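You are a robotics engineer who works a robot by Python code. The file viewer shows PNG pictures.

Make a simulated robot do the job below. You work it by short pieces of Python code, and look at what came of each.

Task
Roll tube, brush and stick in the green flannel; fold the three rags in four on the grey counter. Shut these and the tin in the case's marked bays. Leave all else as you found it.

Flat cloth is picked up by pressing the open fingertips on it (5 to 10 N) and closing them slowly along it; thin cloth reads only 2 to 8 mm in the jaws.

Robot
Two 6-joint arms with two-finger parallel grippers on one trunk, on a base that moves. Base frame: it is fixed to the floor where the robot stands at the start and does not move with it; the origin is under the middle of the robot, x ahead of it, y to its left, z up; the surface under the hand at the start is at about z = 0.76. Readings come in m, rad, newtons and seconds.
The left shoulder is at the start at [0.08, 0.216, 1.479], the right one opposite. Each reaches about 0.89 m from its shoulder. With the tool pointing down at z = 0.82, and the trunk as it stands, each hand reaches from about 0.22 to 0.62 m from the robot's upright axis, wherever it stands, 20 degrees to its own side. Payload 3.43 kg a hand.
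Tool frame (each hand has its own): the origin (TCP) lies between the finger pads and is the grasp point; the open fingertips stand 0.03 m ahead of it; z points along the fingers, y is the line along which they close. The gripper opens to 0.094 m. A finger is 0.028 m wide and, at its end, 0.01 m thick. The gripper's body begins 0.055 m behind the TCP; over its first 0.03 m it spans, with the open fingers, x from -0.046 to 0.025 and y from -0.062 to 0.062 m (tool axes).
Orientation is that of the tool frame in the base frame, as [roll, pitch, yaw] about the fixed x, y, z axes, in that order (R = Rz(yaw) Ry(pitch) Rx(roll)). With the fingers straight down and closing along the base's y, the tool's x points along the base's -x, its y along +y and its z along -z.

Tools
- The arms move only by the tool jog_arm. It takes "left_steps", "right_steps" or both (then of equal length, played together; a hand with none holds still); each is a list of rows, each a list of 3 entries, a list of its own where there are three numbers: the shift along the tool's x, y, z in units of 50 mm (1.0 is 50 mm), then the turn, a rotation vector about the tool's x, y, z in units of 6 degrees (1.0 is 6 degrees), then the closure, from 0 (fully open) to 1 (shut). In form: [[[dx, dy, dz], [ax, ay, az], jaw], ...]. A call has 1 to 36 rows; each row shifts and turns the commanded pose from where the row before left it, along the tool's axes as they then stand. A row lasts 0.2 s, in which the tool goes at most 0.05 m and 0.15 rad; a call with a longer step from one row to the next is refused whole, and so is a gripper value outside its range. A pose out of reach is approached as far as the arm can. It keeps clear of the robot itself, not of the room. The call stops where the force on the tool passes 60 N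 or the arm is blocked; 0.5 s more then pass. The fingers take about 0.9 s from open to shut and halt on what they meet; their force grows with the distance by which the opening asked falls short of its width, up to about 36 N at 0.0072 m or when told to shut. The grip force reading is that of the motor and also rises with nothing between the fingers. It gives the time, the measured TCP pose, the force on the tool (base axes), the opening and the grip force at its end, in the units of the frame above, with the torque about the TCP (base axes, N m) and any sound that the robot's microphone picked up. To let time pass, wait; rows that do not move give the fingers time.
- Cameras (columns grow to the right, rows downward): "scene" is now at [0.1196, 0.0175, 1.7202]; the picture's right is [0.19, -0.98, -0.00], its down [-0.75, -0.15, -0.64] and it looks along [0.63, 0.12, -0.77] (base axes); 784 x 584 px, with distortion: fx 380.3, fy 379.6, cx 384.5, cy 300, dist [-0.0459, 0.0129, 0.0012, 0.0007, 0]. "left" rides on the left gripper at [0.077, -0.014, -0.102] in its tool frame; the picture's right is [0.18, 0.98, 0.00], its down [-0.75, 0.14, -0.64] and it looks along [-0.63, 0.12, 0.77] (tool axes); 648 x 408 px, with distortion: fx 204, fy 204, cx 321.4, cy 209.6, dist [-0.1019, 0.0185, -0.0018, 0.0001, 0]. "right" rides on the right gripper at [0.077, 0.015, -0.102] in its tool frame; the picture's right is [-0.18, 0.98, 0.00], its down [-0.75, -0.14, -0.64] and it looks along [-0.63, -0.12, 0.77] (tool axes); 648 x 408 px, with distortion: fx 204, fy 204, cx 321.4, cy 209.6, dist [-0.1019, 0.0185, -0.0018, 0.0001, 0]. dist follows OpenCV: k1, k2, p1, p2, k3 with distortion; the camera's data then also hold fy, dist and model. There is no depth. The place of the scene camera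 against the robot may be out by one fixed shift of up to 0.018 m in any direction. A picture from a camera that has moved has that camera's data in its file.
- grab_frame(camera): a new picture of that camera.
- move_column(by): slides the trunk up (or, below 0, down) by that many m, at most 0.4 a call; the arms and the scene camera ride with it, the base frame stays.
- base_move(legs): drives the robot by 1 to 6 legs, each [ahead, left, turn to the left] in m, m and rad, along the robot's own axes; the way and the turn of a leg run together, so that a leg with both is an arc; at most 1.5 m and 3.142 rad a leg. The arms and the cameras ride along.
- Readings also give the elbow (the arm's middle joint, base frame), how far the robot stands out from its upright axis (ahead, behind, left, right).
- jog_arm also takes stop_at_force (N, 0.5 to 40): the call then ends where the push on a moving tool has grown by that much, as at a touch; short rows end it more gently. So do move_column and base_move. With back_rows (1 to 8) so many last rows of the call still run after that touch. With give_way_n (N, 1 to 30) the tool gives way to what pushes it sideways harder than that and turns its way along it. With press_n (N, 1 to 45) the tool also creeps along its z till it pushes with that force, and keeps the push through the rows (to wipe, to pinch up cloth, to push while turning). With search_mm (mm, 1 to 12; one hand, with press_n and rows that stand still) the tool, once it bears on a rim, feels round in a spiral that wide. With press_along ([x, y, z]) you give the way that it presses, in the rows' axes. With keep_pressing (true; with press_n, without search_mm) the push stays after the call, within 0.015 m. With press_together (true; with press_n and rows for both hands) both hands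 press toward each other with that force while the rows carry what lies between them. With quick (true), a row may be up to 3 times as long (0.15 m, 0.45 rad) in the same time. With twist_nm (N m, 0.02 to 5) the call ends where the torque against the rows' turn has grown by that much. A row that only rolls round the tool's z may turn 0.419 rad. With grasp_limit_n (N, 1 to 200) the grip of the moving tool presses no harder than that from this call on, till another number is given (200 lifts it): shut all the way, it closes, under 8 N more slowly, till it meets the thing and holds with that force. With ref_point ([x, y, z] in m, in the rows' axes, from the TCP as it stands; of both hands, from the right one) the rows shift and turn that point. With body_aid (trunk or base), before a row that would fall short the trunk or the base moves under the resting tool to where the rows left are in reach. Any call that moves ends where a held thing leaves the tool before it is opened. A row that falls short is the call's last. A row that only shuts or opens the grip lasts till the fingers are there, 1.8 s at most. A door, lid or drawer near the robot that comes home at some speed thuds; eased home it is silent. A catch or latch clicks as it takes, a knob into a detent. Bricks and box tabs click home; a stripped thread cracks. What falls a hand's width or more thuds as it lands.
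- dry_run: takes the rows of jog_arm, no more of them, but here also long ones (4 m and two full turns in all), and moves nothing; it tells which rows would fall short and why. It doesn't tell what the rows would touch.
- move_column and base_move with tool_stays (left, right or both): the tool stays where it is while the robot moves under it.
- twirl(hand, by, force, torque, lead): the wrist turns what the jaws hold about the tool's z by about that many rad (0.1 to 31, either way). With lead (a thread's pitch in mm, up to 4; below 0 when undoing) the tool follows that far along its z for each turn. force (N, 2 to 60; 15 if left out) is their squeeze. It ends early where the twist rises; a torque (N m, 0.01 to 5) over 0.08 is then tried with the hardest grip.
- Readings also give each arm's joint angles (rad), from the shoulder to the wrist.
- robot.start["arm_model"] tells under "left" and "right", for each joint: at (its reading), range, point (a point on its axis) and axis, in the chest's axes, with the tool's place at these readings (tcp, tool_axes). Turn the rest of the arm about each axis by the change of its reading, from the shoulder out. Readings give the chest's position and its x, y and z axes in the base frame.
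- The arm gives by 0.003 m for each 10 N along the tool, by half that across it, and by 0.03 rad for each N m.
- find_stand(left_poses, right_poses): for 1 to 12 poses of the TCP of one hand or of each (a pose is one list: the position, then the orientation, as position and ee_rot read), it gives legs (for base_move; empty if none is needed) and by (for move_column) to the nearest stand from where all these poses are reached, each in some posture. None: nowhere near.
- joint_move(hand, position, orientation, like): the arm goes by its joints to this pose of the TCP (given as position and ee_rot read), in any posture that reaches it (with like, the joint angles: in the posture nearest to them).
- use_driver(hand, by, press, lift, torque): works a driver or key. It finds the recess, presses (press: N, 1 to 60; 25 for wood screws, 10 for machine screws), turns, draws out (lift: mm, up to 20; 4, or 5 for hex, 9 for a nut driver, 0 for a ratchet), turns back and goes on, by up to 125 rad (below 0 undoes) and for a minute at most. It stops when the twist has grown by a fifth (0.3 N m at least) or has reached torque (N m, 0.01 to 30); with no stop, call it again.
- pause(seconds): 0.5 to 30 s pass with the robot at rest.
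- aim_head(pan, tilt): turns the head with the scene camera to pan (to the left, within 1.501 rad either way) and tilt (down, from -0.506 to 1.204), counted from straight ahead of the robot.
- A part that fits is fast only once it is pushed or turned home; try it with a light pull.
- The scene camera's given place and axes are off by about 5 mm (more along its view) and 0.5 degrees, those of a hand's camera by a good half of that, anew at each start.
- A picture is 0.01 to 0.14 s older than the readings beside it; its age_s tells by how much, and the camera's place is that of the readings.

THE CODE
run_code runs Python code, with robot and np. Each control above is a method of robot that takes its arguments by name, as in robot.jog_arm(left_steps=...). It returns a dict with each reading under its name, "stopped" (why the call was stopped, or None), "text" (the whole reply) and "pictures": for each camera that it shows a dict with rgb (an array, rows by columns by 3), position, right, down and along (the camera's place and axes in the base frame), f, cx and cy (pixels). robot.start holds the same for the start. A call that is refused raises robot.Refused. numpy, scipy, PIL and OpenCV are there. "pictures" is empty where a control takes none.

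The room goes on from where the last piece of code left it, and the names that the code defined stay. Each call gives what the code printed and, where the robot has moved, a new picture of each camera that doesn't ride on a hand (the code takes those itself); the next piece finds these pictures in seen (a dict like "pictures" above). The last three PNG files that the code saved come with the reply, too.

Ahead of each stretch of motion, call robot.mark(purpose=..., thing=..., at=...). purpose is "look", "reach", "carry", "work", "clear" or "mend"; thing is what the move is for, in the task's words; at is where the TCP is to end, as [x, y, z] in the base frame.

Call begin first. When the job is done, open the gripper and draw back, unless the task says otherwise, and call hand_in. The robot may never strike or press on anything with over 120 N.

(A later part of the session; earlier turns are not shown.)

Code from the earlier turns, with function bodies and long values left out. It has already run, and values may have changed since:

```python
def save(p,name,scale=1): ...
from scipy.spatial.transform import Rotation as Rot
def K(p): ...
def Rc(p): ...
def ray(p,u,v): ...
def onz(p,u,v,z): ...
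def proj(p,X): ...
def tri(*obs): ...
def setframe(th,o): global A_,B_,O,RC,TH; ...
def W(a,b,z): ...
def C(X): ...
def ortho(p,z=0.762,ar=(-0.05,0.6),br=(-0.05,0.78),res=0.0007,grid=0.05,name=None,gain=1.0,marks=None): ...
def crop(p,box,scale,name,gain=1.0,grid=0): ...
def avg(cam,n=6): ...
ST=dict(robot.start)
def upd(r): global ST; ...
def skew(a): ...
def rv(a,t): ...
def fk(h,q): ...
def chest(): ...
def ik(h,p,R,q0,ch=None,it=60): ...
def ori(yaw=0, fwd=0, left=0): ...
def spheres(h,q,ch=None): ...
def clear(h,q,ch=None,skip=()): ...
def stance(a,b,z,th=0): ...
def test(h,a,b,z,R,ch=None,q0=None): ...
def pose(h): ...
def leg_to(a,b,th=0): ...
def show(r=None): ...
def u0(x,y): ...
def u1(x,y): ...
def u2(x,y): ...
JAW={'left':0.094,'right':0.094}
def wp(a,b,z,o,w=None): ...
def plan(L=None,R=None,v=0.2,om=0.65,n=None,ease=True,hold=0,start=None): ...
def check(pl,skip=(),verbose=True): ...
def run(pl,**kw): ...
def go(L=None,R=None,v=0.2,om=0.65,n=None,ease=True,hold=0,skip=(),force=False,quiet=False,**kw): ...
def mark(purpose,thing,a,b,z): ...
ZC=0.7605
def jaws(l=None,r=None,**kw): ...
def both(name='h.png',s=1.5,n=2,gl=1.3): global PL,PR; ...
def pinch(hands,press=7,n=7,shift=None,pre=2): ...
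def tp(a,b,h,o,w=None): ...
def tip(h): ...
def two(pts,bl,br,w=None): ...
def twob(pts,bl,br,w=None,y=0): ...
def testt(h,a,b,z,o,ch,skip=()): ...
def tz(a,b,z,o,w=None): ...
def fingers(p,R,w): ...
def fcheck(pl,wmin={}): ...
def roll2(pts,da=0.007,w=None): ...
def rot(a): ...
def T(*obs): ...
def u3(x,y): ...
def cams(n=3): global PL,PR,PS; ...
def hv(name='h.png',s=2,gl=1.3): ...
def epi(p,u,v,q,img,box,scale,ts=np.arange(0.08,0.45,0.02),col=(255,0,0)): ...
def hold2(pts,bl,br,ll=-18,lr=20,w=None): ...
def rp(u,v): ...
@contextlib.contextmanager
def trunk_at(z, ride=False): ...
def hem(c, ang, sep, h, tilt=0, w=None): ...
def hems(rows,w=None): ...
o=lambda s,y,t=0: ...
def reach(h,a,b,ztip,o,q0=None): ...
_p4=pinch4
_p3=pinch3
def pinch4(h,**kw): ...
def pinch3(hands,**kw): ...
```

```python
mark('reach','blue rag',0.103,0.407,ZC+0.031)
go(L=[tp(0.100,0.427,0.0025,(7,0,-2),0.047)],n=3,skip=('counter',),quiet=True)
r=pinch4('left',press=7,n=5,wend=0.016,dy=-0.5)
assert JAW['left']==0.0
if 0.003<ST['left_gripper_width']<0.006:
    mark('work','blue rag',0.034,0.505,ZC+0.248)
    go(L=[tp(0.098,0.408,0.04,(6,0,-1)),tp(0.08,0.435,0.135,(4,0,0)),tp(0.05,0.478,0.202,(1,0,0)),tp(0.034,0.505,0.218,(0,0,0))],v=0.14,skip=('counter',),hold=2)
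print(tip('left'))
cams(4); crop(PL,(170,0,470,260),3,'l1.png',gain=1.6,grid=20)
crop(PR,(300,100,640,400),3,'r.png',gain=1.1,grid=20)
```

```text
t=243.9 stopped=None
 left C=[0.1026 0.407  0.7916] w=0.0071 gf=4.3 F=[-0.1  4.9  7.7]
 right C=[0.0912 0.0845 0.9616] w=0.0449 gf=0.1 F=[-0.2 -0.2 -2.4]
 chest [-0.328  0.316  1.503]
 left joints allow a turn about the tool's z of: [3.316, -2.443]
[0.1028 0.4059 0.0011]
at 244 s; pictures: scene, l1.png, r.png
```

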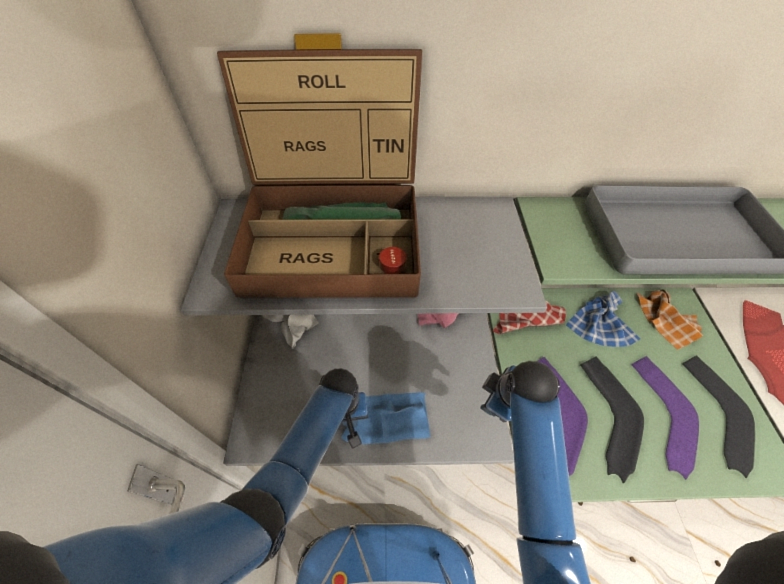

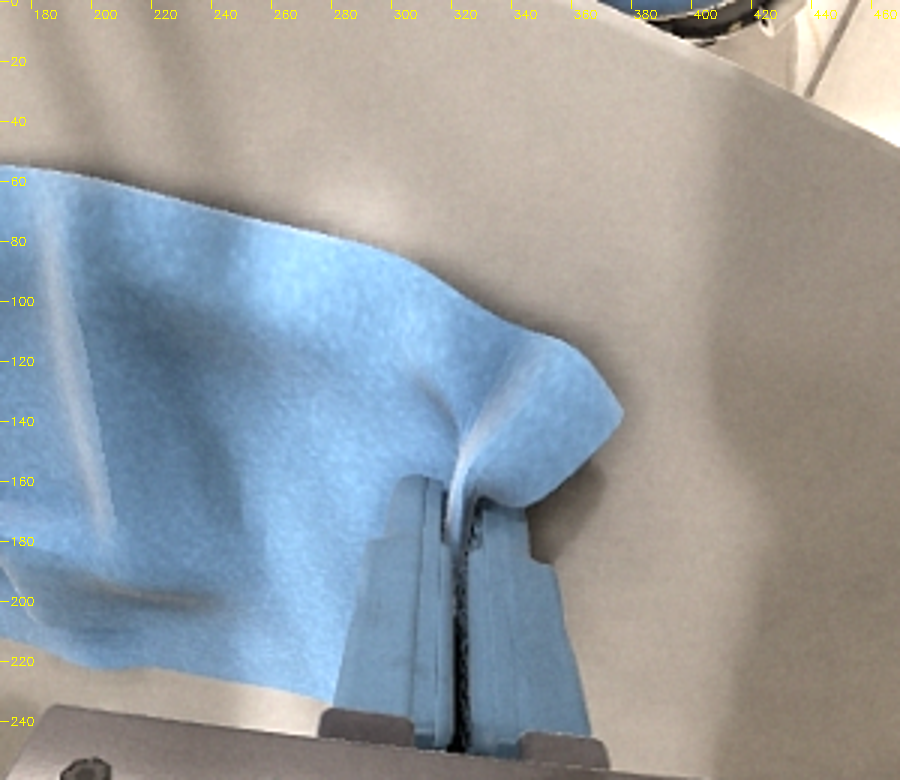

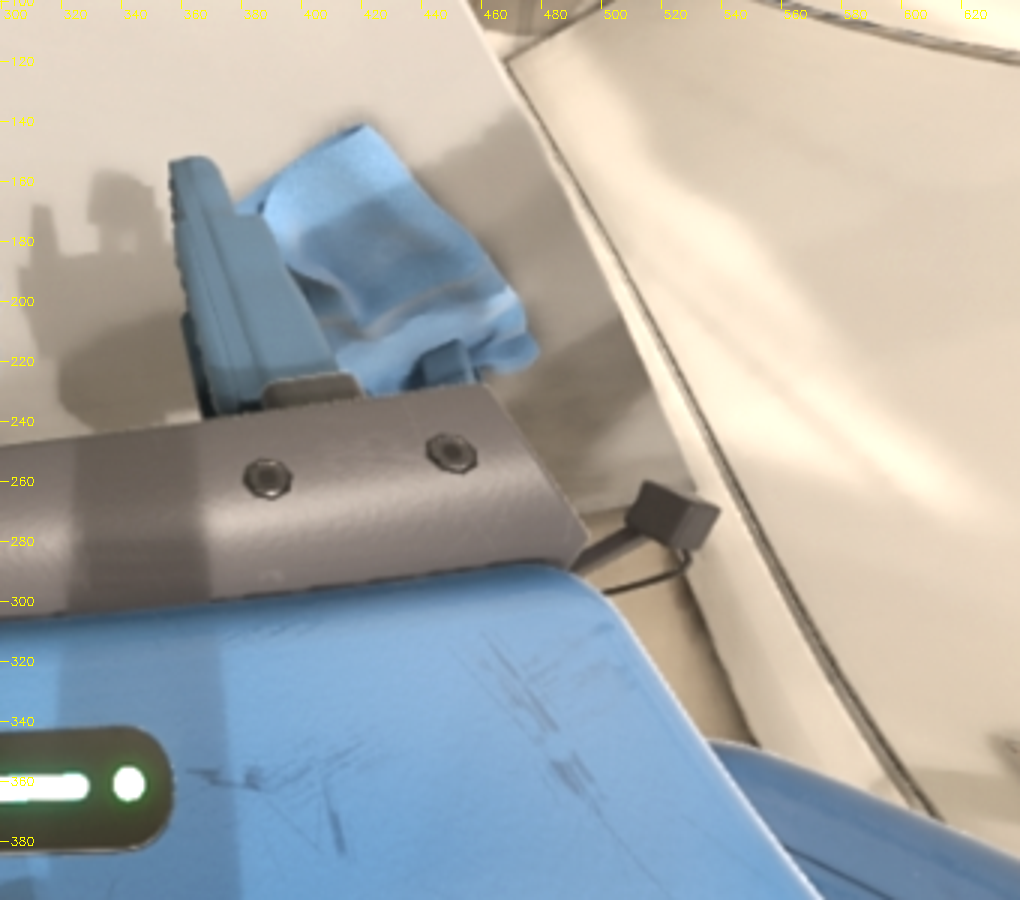

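```python
z=[0,0,0]
r=robot.jog_arm(left_steps=[[z,z,1-0.0035/0.094],[z,z,1.0],[z,z,1.0]]); upd(r); JAW['left']=0.0; show(r)
```

```text
t=245.6 stopped=None
 left C=[0.1027 0.4069 0.7918] w=0.0028 gf=35.9 F=[0.  3.2 2.4]
 right C=[0.0917 0.0844 0.9615] w=0.0449 gf=0.2 F=[-0.2 -0.2 -2.4]
 chest [-0.328  0.316  1.503]
 left joints allow a turn about the tool's z of: [3.316, -2.443]
at 246 s; pictures: scene
```

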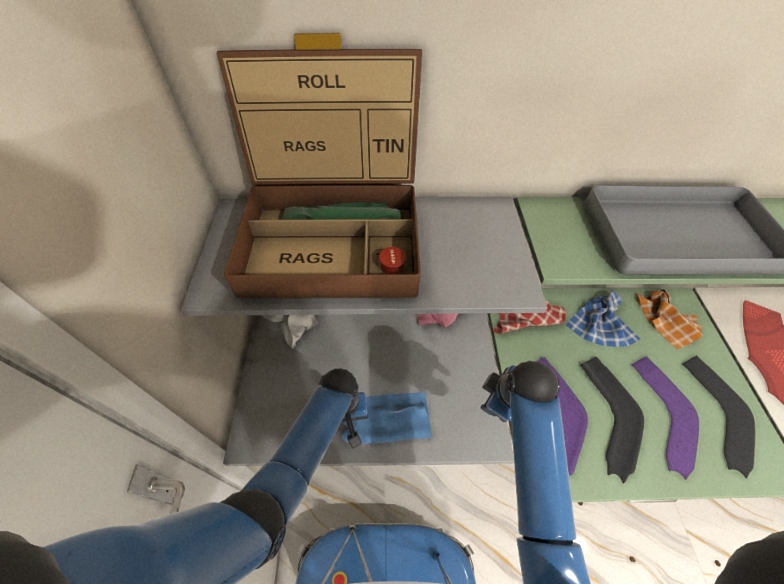

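```python
assert JAW['left']==0.0
mark('work','blue rag',0.034,0.505,ZC+0.248)
go(L=[tp(0.098,0.408,0.04,(6,0,-1)),tp(0.08,0.435,0.135,(4,0,0)),tp(0.05,0.478,0.202,(1,0,0)),tp(0.034,0.505,0.218,(0,0,0))],v=0.14,skip=('counter',),hold=2)
print(tip('left'))
cams(4); crop(PL,(200,0,440,260),4,'l1.png',gain=1.6,grid=20)
crop(PR,(380,170,640,400),4,'r.png',gain=1.1,grid=20)
```

```text
left rows 13 ikerr 0.0000@2 clear (0.064, 'fore-shelf', 4) dq 0.14 qend [-0.1  -0.18  2.1   0.   -1.92  0.1 ]
arm-arm (0.208, 'body', 'body', 3)
t=248.4 stopped=None
 left C=[0.0344 0.5051 1.0069] w=0.0028 gf=36.2 F=[1.9 1.  0.8]
 right C=[0.0919 0.0844 0.9614] w=0.0449 gf=0.0 F=[-0.2 -0.7 -3.6]
 chest [-0.327  0.316  1.503]
 left joints allow a turn about the tool's z of: [2.967, -2.793]
[0.0343 0.5051 0.2164]
at 249 s; pictures: scene, l1.png, r.png
```

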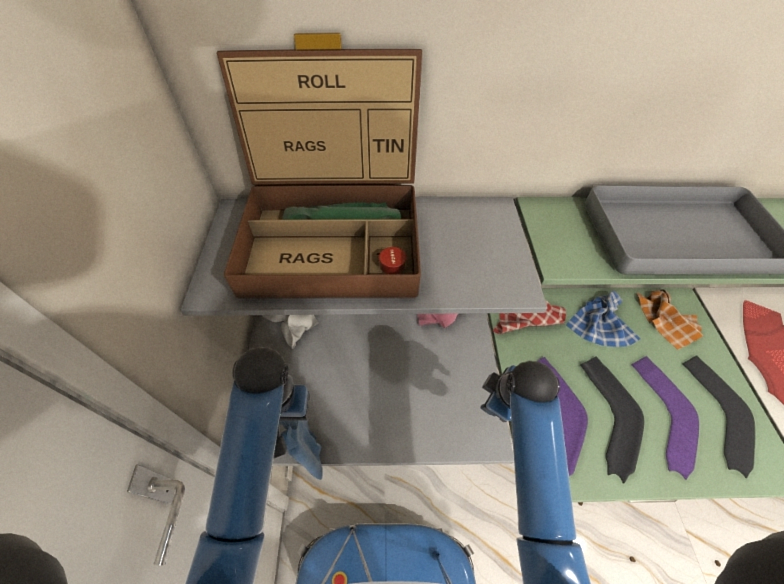

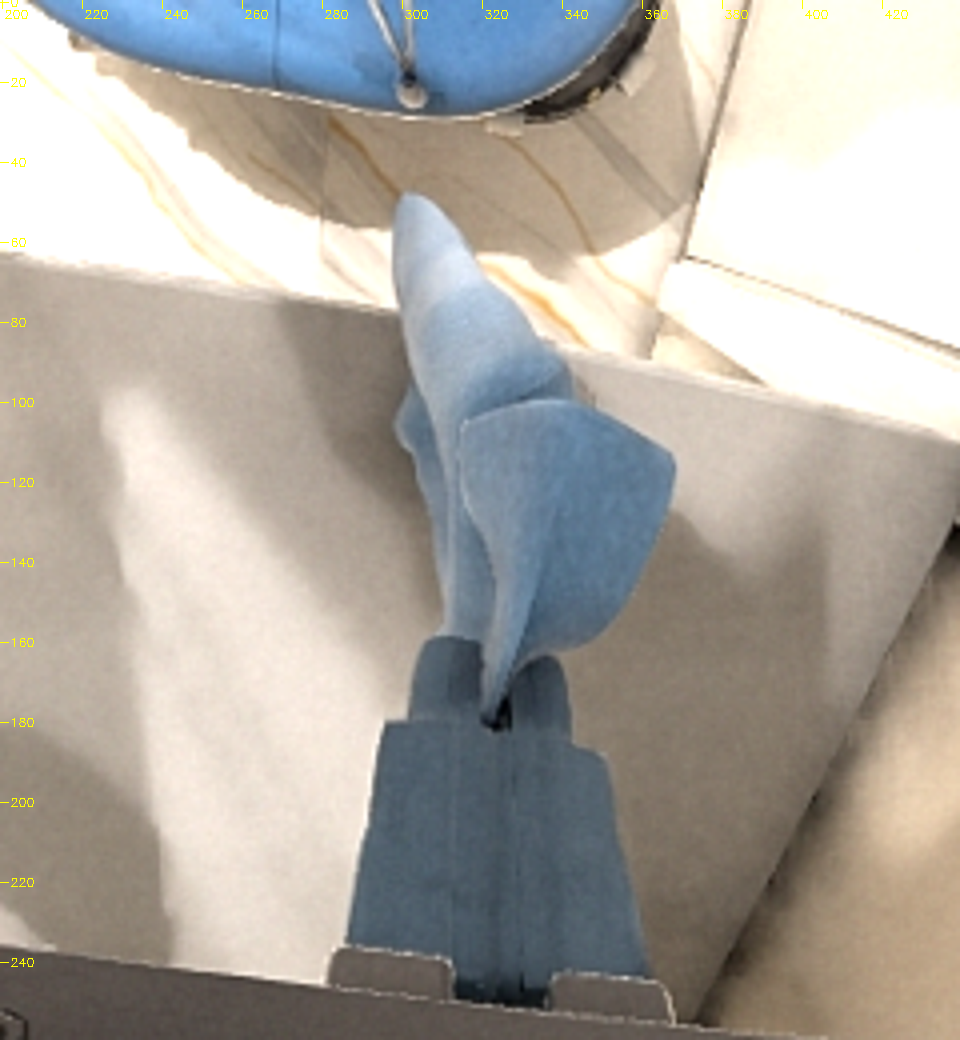

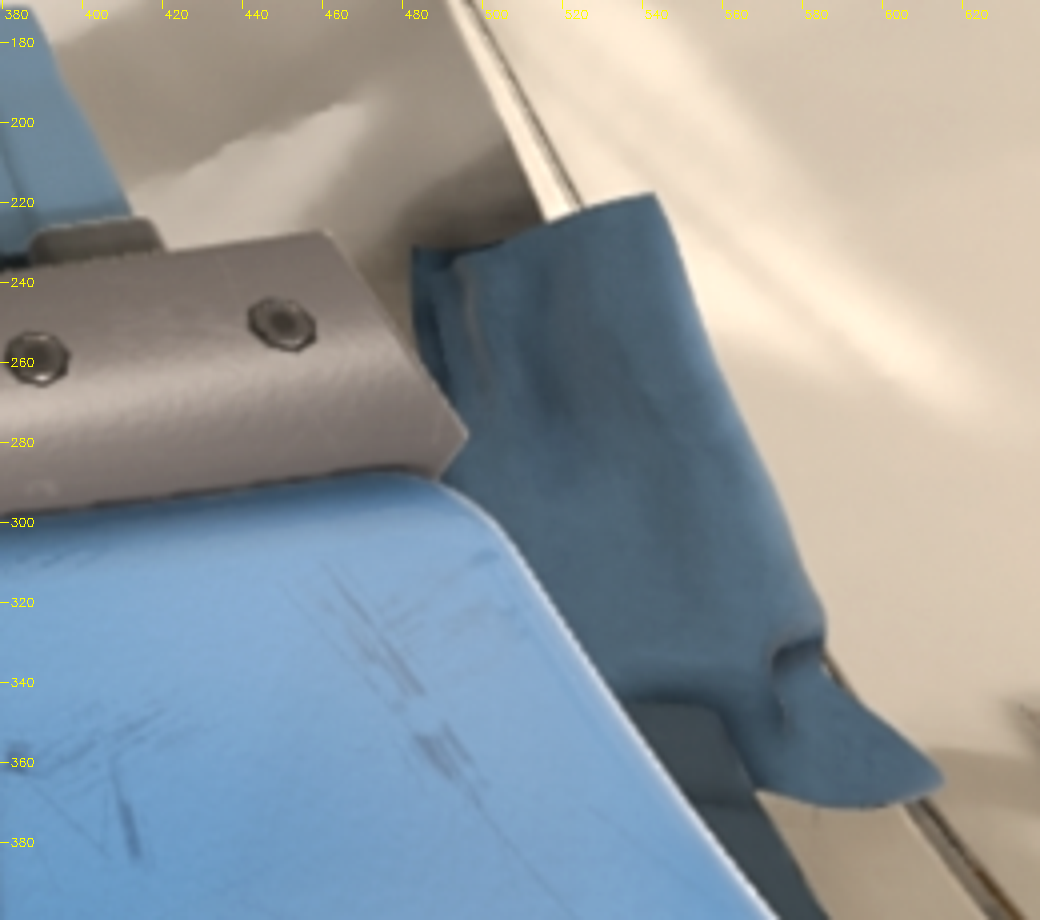

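```python
print(T((PL,302,48),(PR,543,218)),T((PS,320,479),(PR,543,218)))
for h in (0,0.02,0.04): 
    X=onz(PR,483,231,ZC+h); print(h,C(X).round(3),proj(PS,X).round(1),proj(PL,X).round(1))
print('top corner',T((PL,368,116),(PR,615,365)))
crop(PS,(270,400,350,490),10,'s.png',gain=1.6,grid=10)
```

```text
(array([-0.041,  0.465,  0.026]), [0.0016, 0.0016]) (array([-0.043,  0.467,  0.025]), [0.0001, 0.0001])
0 [0.057 0.494 0.76 ] [[314.4 438.3]] [[311.8 120. ]]
0.02 [0.054 0.461 0.78 ] [[326.3 437.4]] [[290.8 117.8]]
0.04 [0.05  0.428 0.8  ] [[338.6 436.5]] [[267.  115.5]]
top corner (array([-0.022,  0.521,  0.23 ]), [0.0047, 0.0047])
at 249 s; pictures: s.png
```

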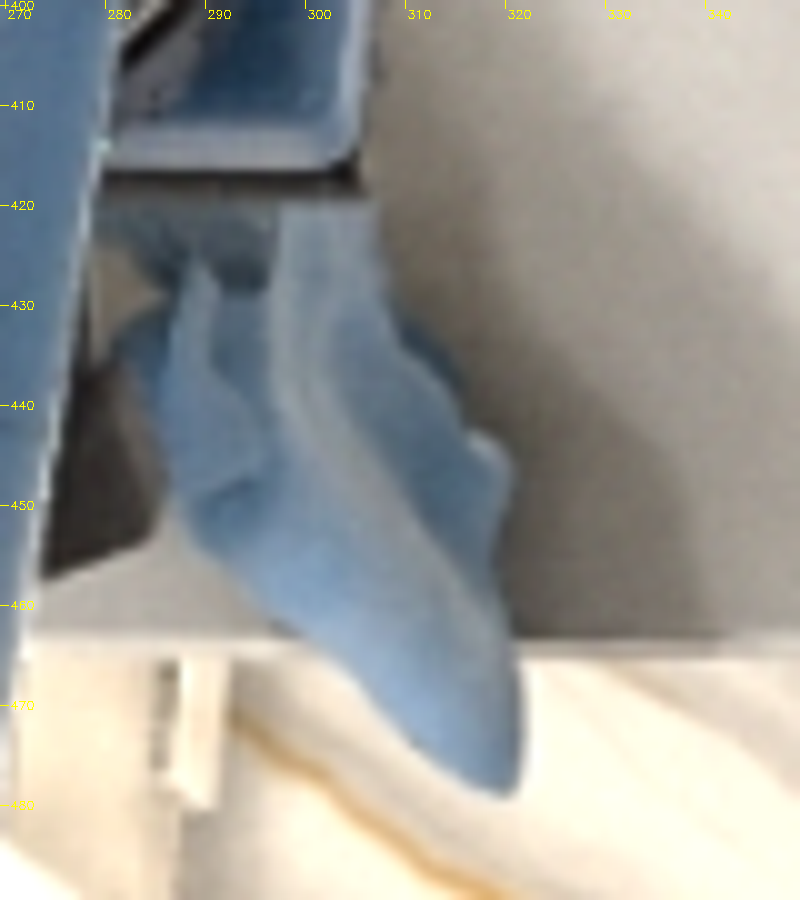

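```python
mark('work','blue rag',0.05,0.325,ZC+0.085)
go(L=[tp(0.047,0.512,0.222,(0,0,0)),tp(0.052,0.485,0.192,(0,0,0)),tp(0.051,0.425,0.138,(0,0,0)),tp(0.048,0.362,0.083,(0,0,0)),tp(0.045,0.325,0.056,(0,0,0))],v=0.12,skip=('counter',),hold=1)
print(tip('left'))
cams(4); crop(PL,(230,40,560,260),3.5,'l1.png',gain=1.6,grid=20)
ortho(PS,z=0.764,ar=(-0.08,0.18),br=(0.25,0.58),res=0.00033,name='o_s.png',gain=1.5,grid=0.02)
ortho(PL,z=0.764,ar=(-0.08,0.18),br=(0.25,0.58),res=0.00033,name='o_l.png',gain=1.5,grid=0.02)
```

```text
left rows 14 ikerr 0.0000@11 clear (0.098, 'upper-handle', 5) dq 0.08 qend [-0.62  0.04  1.35 -0.   -1.4   0.62]
arm-arm (0.127, 'fore', 'body', 13)
t=251.6 stopped=None
 left C=[0.0435 0.3248 0.8472] w=0.0028 gf=35.9 F=[1.  1.8 1.3]
 right C=[0.0917 0.0845 0.9615] w=0.0449 gf=0.0 F=[ 0.2  0.2 -1.8]
 chest [-0.328  0.316  1.503]
 left joints allow a turn about the tool's z of: [3.491, -2.269]
[0.0434 0.3248 0.0567]
at 252 s; pictures: scene, l1.png, o_s.png, o_l.png
```

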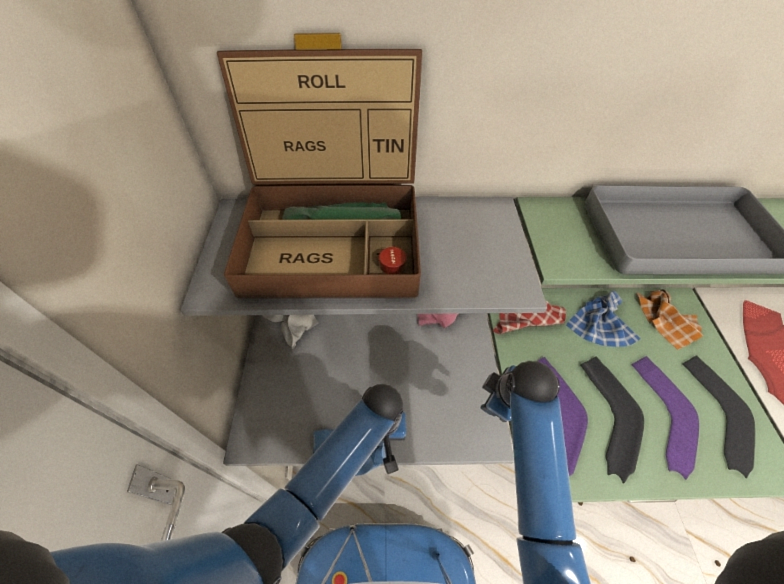

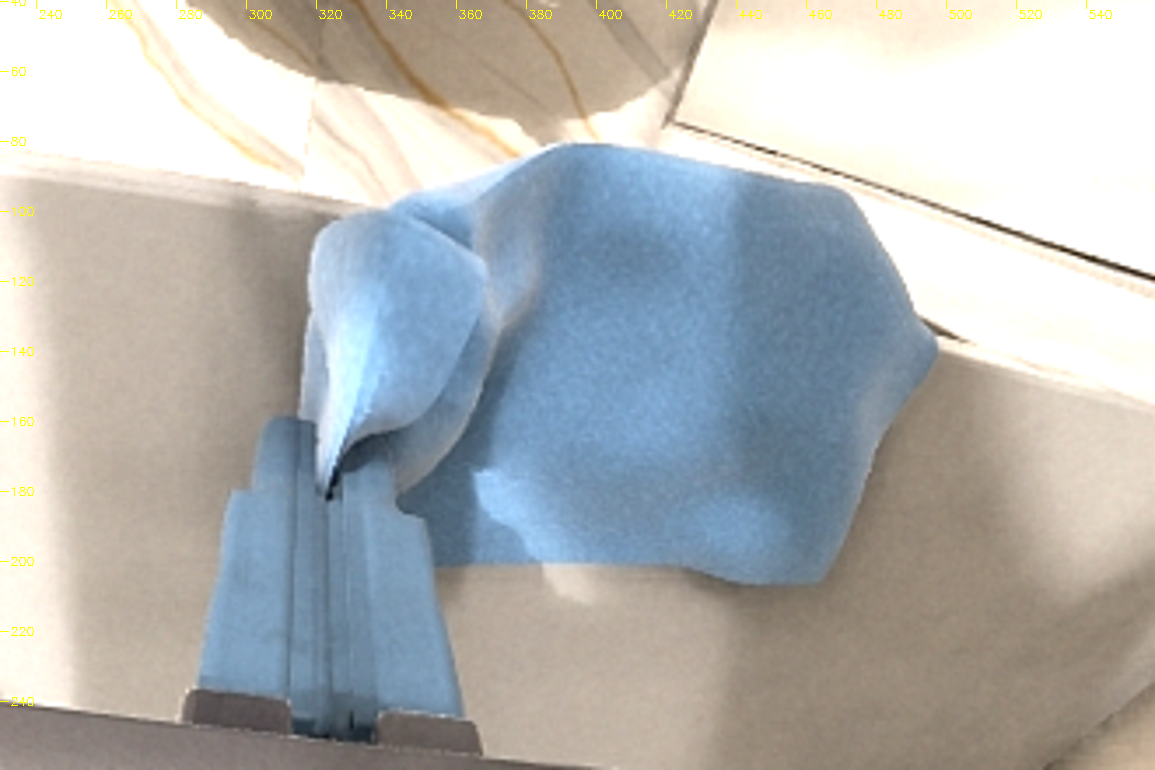

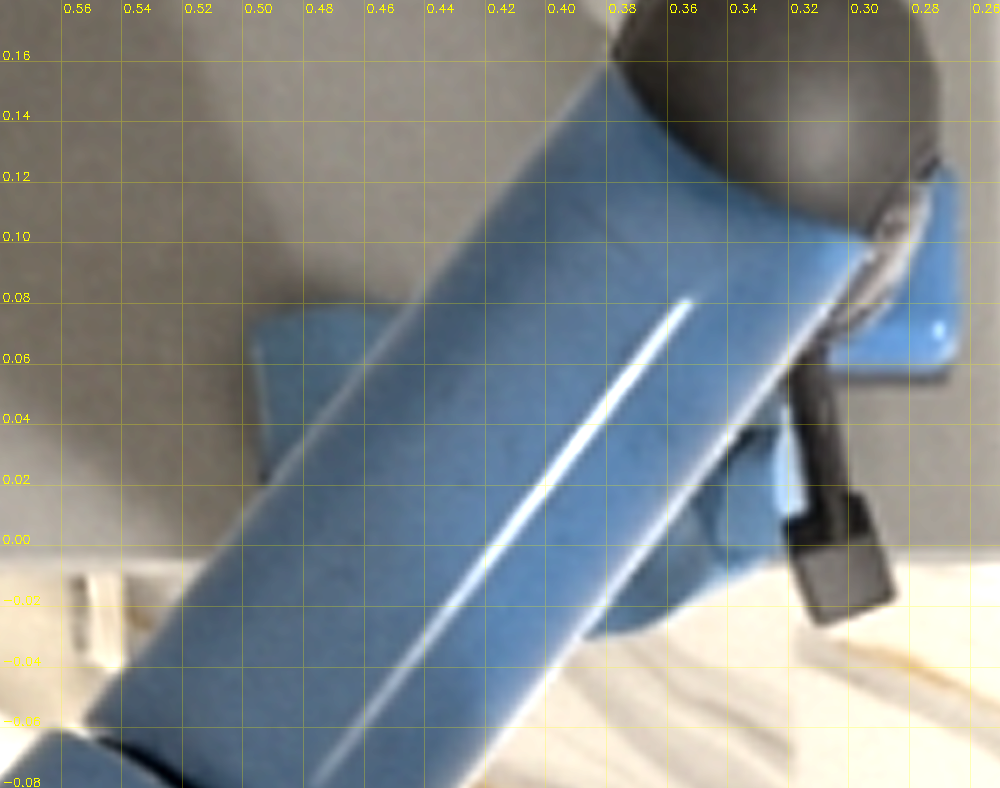

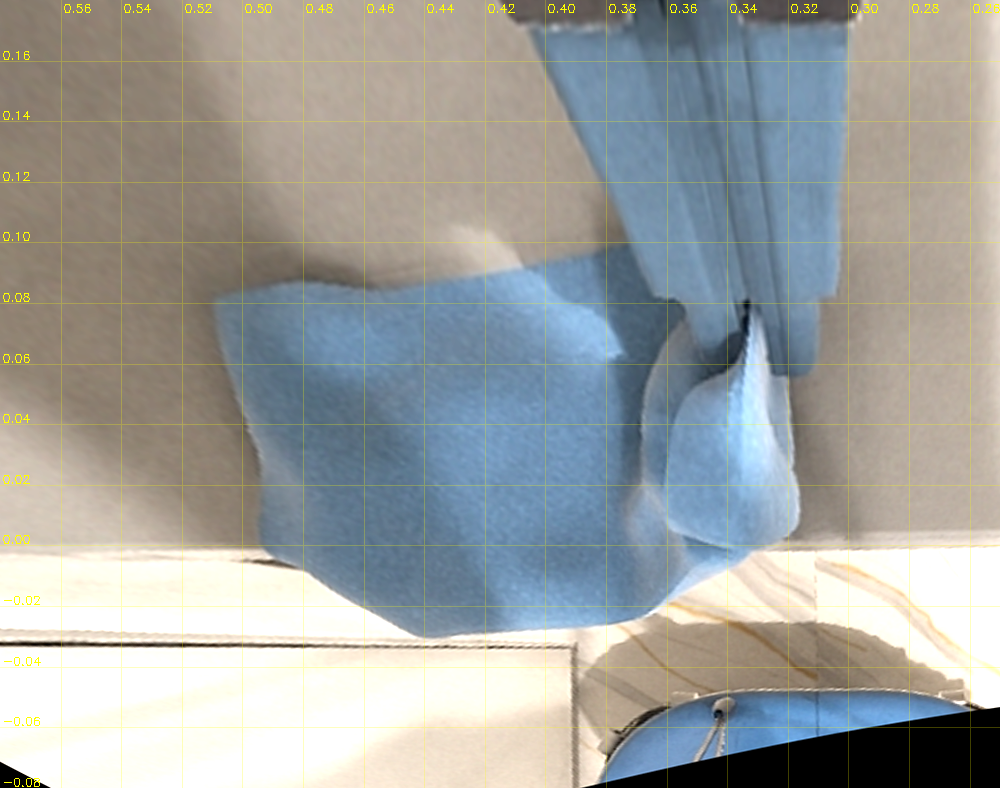

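```python
cams(8)
print(proj(PR,W(-0.03,0.48,ZC)))
crop(PR,(440,150,600,300),7,'r.png',gain=1.2,grid=20)
crop(PL,(420,70,520,220),7,'l.png',gain=1.8,grid=20)
```

```text
[[529.45896478 213.68590594]]
at 252 s; pictures: r.png, l.png
```

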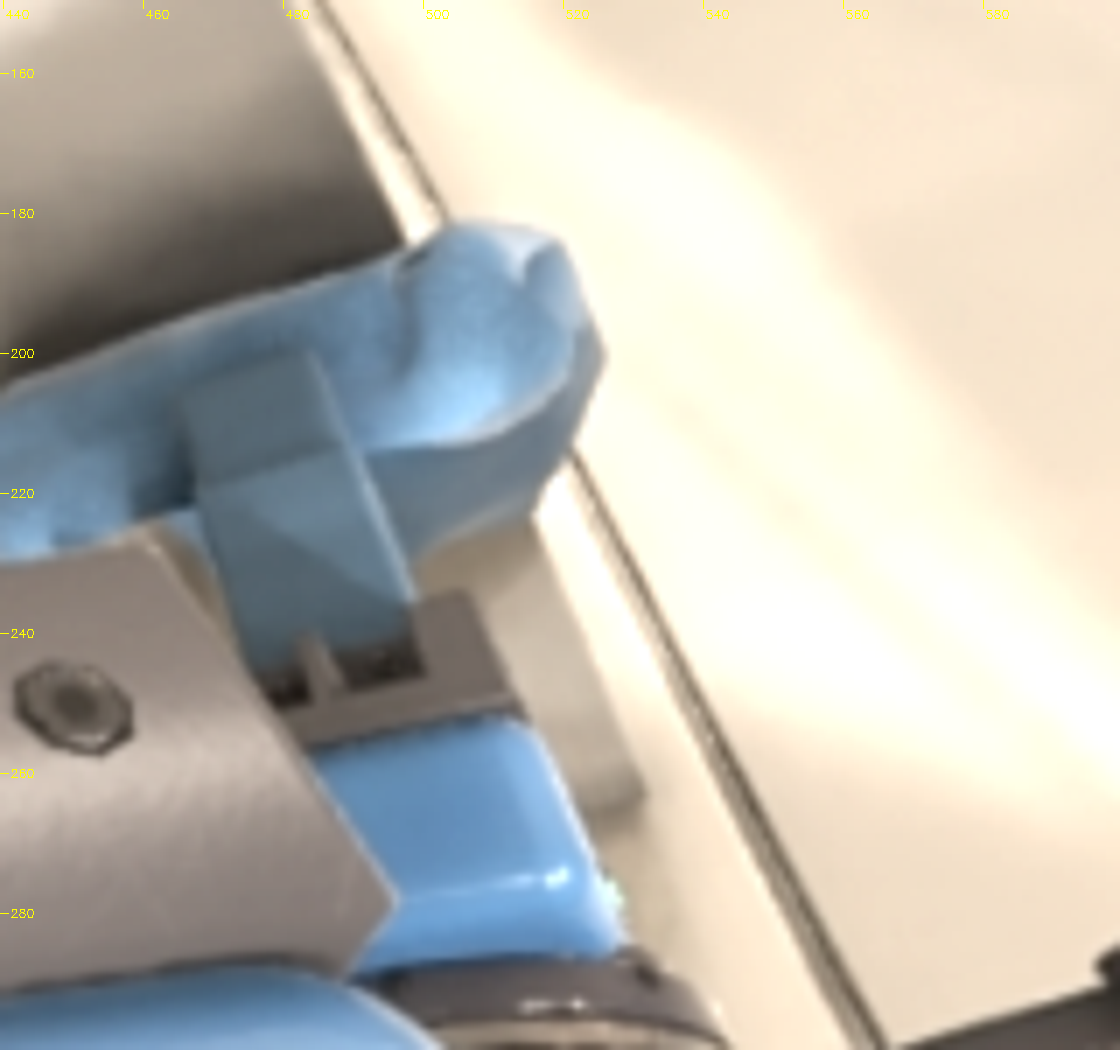

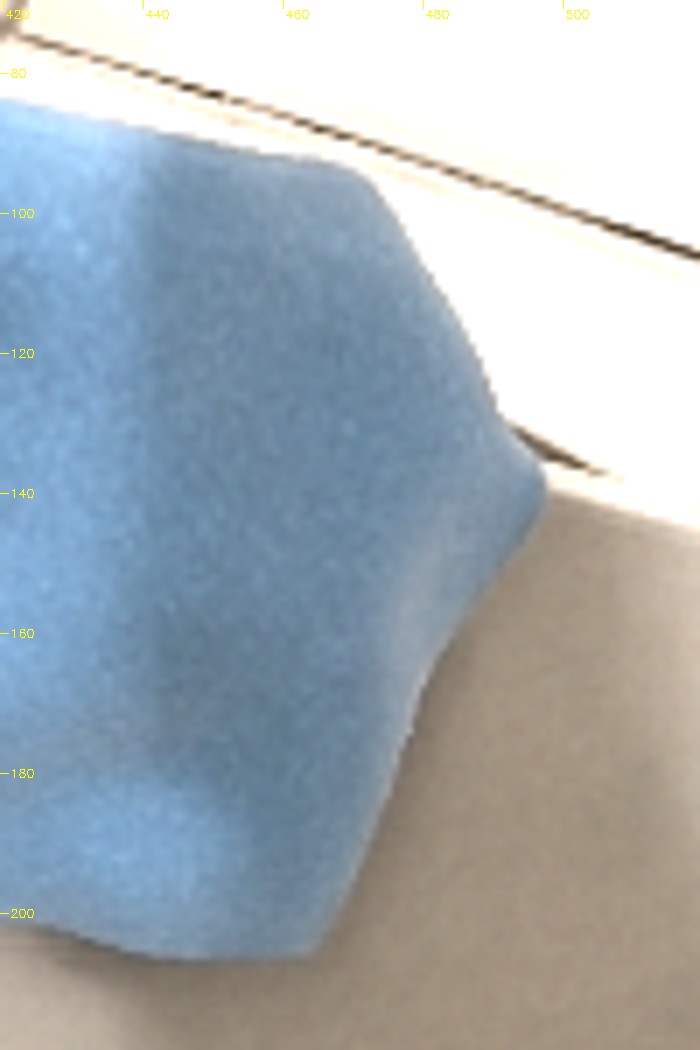

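```python
mark('work','blue rag',0.026,0.446,ZC+0.06)
go(L=[tp(0.039,0.365,0.072,(3,0,0)),tp(0.031,0.412,0.061,(6,0,0)),tp(0.026,0.446,0.03,(8,0,0))],v=0.09,skip=('counter',),hold=1)
print(tip('left'))
cams(4); crop(PL,(160,40,490,260),3.5,'l1.png',gain=1.6,grid=20)
ortho(PL,z=0.768,ar=(-0.08,0.18),br=(0.28,0.58),res=0.00033,name='o_l.png',gain=1.5,grid=0.02)
crop(PR,(440,150,600,300),6,'r.png',gain=1.2,grid=20)
```

```text
left rows 10 ikerr 0.0001@9 clear (0.098, 'upper-handle', 6) dq 0.06 qend [-0.31 -0.13  1.46 -0.   -1.32  0.44]
arm-arm (0.126, 'fore', 'body', 0)
t=254.0 stopped=None
 left C=[0.0263 0.4468 0.8202] w=0.0028 gf=36.3 F=[ 0.6 -0.1  0.9]
 right C=[0.0918 0.0845 0.9614] w=0.0449 gf=0.1 F=[ 0.2  0.2 -1.8]
 chest [-0.327  0.316  1.503]
 left joints allow a turn about the tool's z of: [3.316, -2.443]
[0.0263 0.4465 0.0297]
at 254 s; pictures: scene, l1.png, o_l.png, r.png
```

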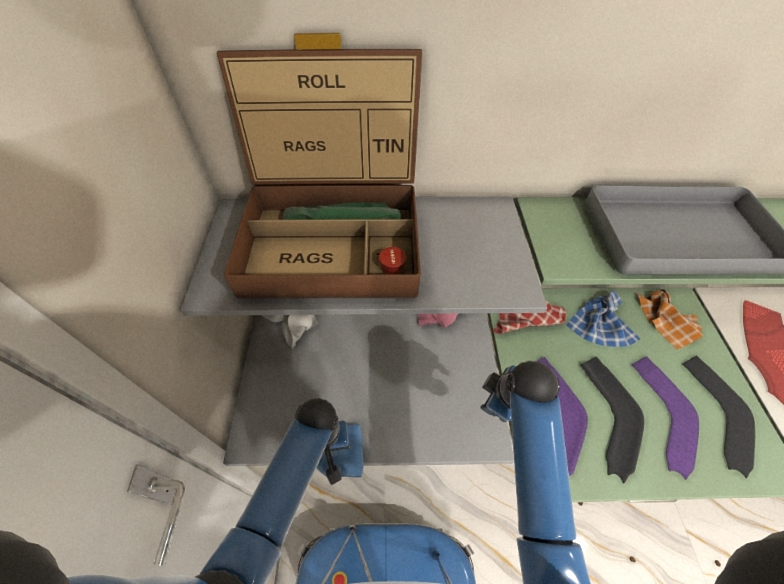

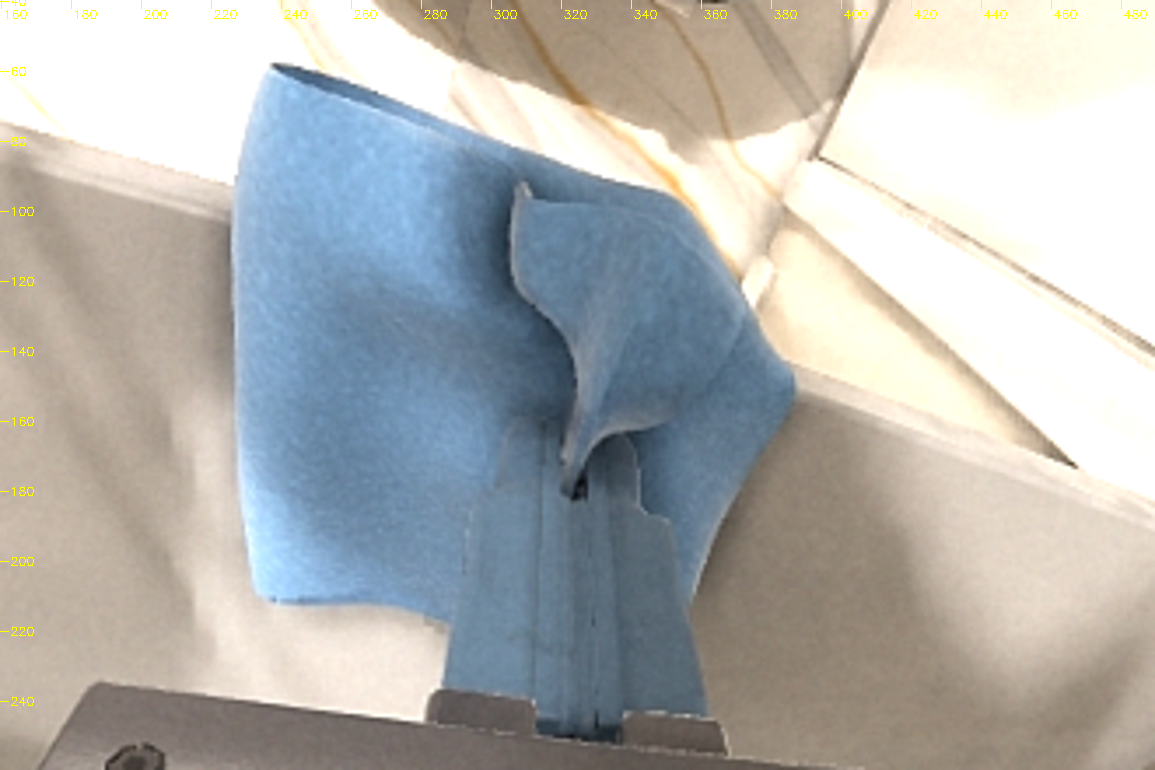

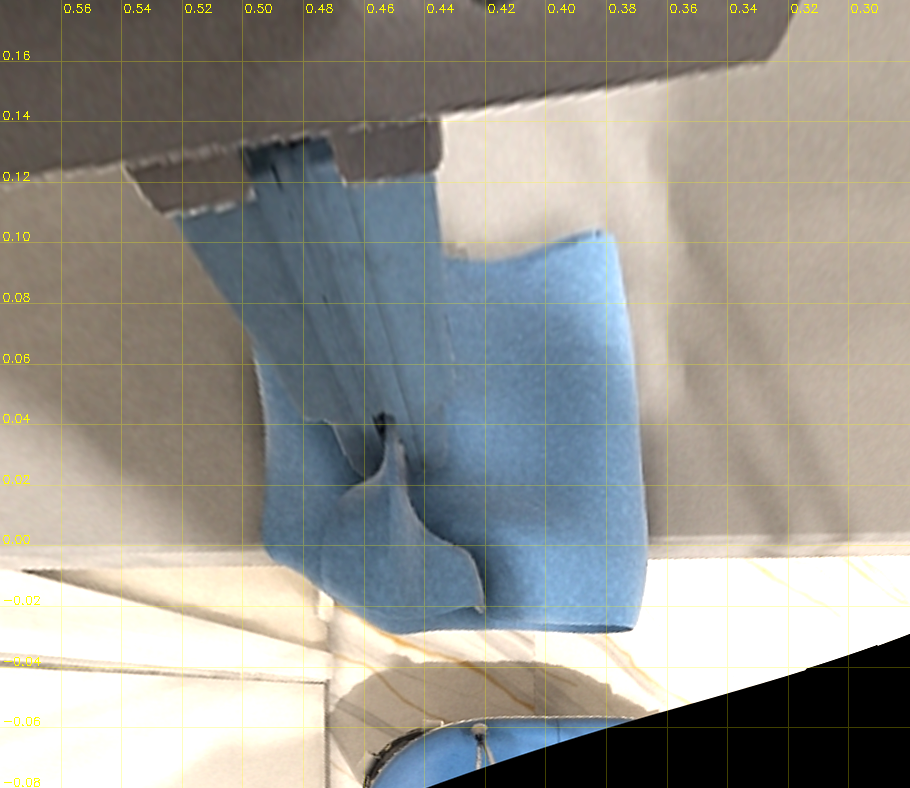

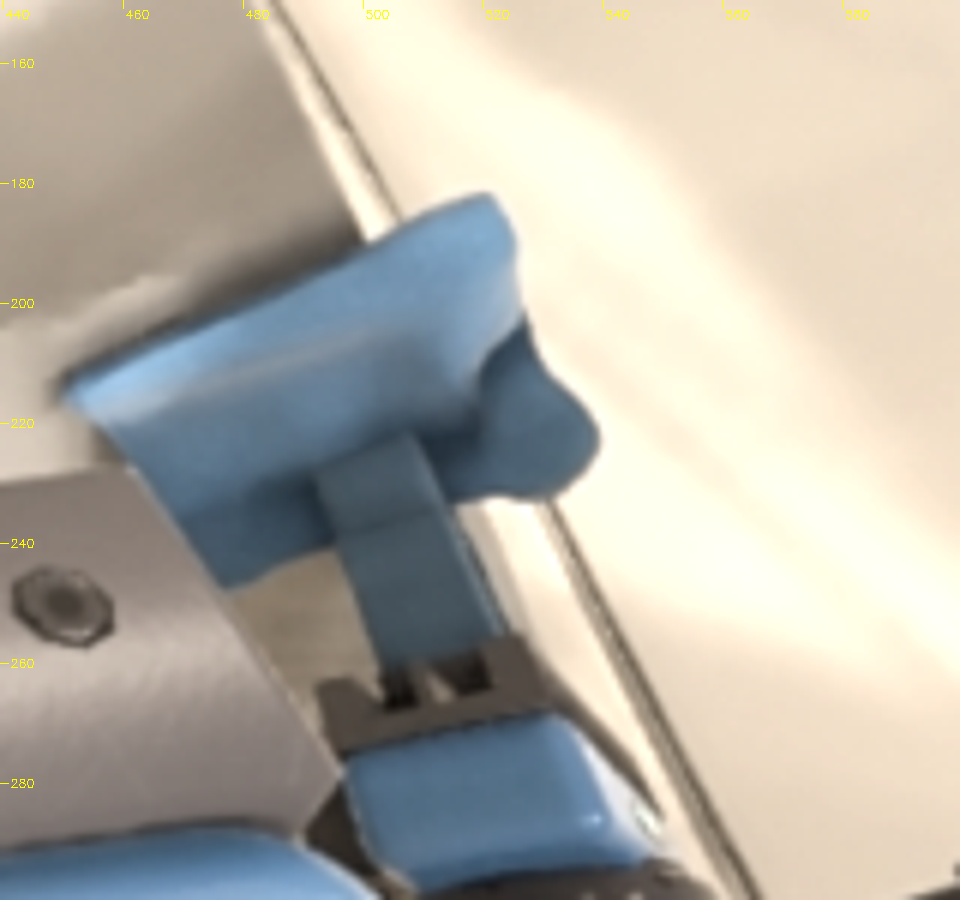

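```python
mark('clear','blue rag',-0.04,0.44,ZC+0.10)
go(L=[tp(0.024,0.464,0.032,(8,0,0),0.045),tp(0.02,0.468,0.062,(0,2,0),0.06),tp(-0.01,0.455,0.078,(-45,14,0),0.07),tp(-0.035,0.44,0.072,(-84,30,0),0.075)],v=0.1,skip=('counter',),hold=2)
print(tip('left'))
cams(5); crop(PL,(220,60,480,260),4,'l1.png',gain=1.6,grid=20)
ortho(PS,z=0.768,ar=(-0.08,0.18),br=(0.28,0.58),res=0.00033,name='o_s.png',gain=1.5,grid=0.02)
crop(PR,(440,150,600,300),6,'r.png',gain=1.2,grid=20)
```

```text
left rows 18 ikerr 0.0000@14 clear (0.015, 'upper-lwall', 16) dq 0.10 qend [-0.77 -0.54  1.78 -0.46 -0.9  -0.47]
arm-arm (0.249, 'body', 'body', 7)
t=257.7 stopped=None
 left C=[-0.0496  0.44    0.8583] w=0.0758 gf=0.2 F=[-0.6  0.7  3. ]
 right C=[0.0918 0.0845 0.9615] w=0.0449 gf=0.2 F=[ 0.3  0.2 -1.8]
 chest [-0.328  0.316  1.503]
 left joints allow a turn about the tool's z of: [2.443, -3.491]
[-0.0346  0.4399  0.0719]
at 258 s; pictures: scene, l1.png, o_s.png, r.png
```

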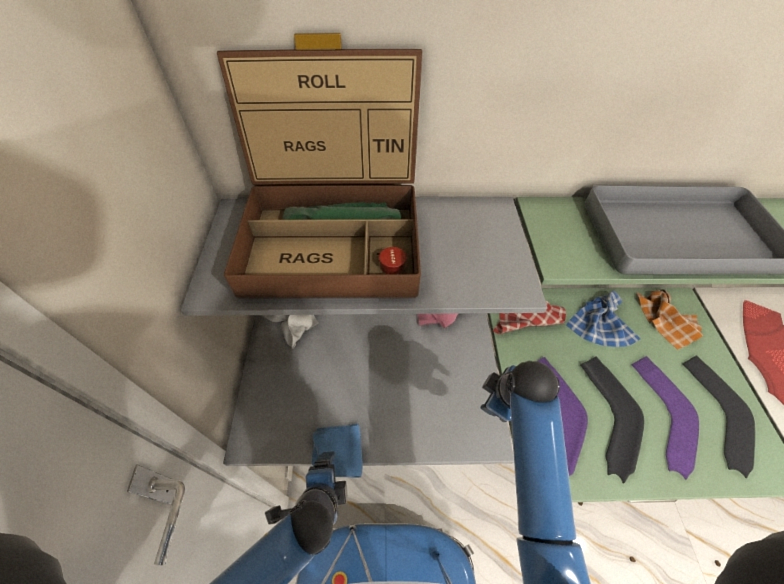

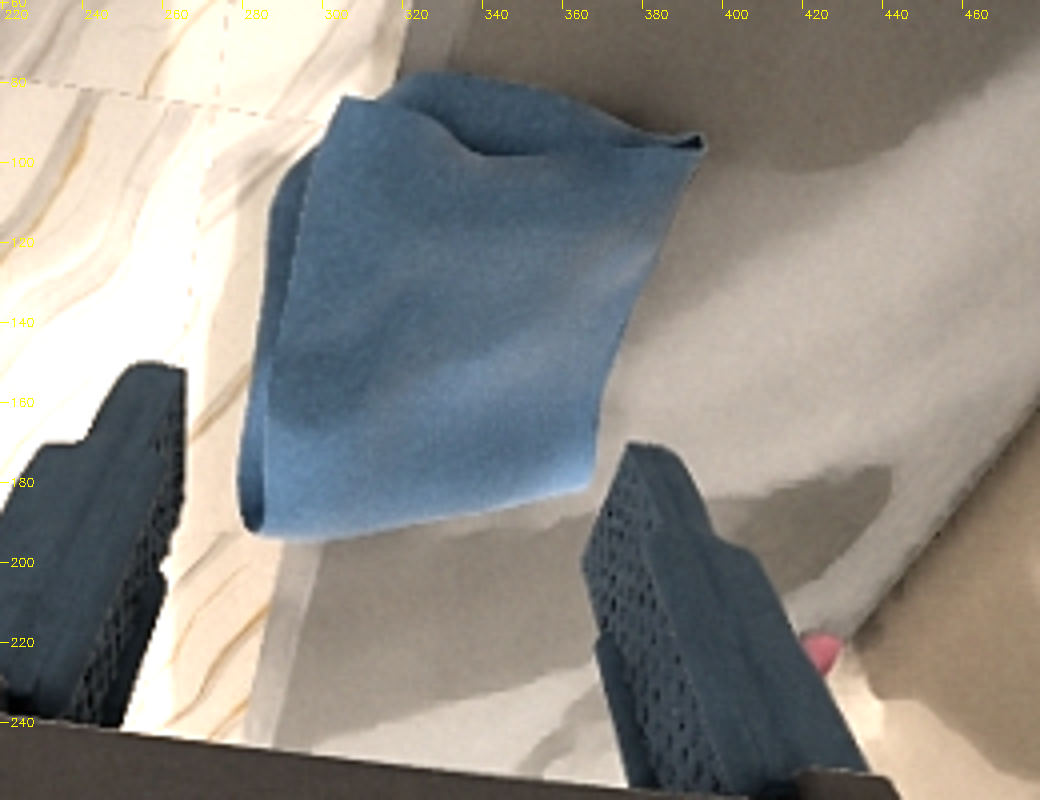

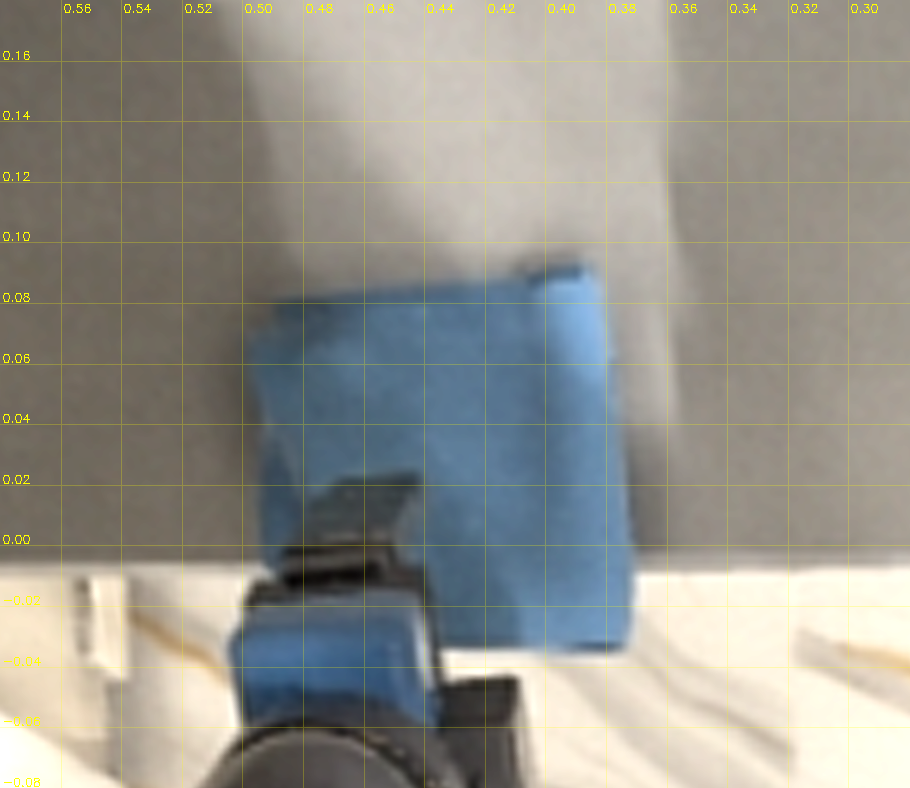

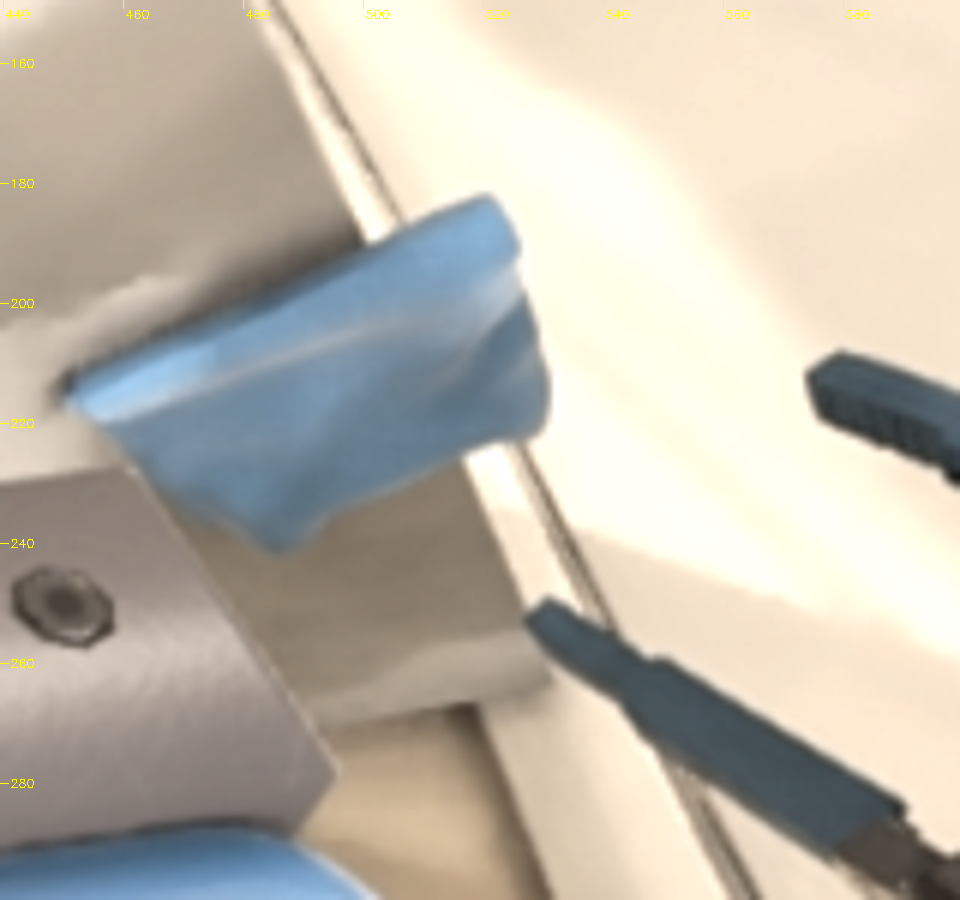

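```python
print(C(ST['left_elbow']), ST['stands out'])
def sco(tilt,head=0,h='left'):
    # tool leaning forward by tilt, jaws one above the other, heading turned by head (deg, + = to the left)
    R0=ori(-90 if h=='left' else 90,tilt,0)
    return Rot.from_euler('z',head,degrees=True).as_matrix()@R0
print(type(ori(0,0,0)))
for tilt in (35,45,55):
    for head in (0,-10,-20,-30):
        r_=testt('left',-0.01,0.425,ZC+0.005,sco(tilt,head),stance(-0.327,0.316,1.503),skip=('counter',))
        print(tilt,head,r_)
```

```text
[-0.36056346  0.64014295  1.174     ] [0.46, 0.4, 0.4, 0.37]
<class 'numpy.ndarray'>
35 0 ('ok ', (0.048, 'upper-lwall'), [-0.8, -0.39, 1.42, -0.7, -0.7, -0.3])
35 -10 ('ok ', (0.051, 'upper-lwall'), [-0.67, -0.43, 1.44, -0.57, -0.53, -0.65])
35 -20 ('ok ', (0.065, 'upper-lwall'), [-0.5, -0.44, 1.45, -0.22, -0.41, -1.24])
35 -30 ('ok ', (0.08, 'fore-handle'), [-0.32, -0.44, 1.44, 0.3, -0.42, -2.01])
45 0 ('ok ', (0.038, 'upper-lwall'), [-0.98, -0.39, 1.31, -1.07, -0.74, 0.17])
45 -10 ('ok ', (0.038, 'upper-lwall'), [-0.81, -0.43, 1.33, -1.13, -0.48, -0.01])
45 -20 ('ok ', (0.057, 'upper-lwall'), [-0.55, -0.46, 1.34, -0.92, -0.18, -0.52])
45 -30 ('ok ', (0.078, 'fore-handle'), [-0.25, -0.46, 1.34, 1.03, -0.23, -2.78])
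55 0 ('ok ', (0.045, 'upper-lwall'), [-1.17, -0.34, 1.13, -1.33, -0.89, 0.56])
55 -10 ('ok ', (0.034, 'upper-lwall'), [-0.99, -0.4, 1.16, -1.58, -0.64, 0.56])
55 -20 ('ok ', (0.054, 'upper-lwall'), [-0.63, -0.43, 1.18, -2.27, -0.3, 0.89])
55 -30 ('ok ', (0.079, 'fore-handle'), [-0.15, -0.43, 1.18, -1.06, 0.35, -0.76])
at 258 s; pictures: none, as the robot has not moved
```

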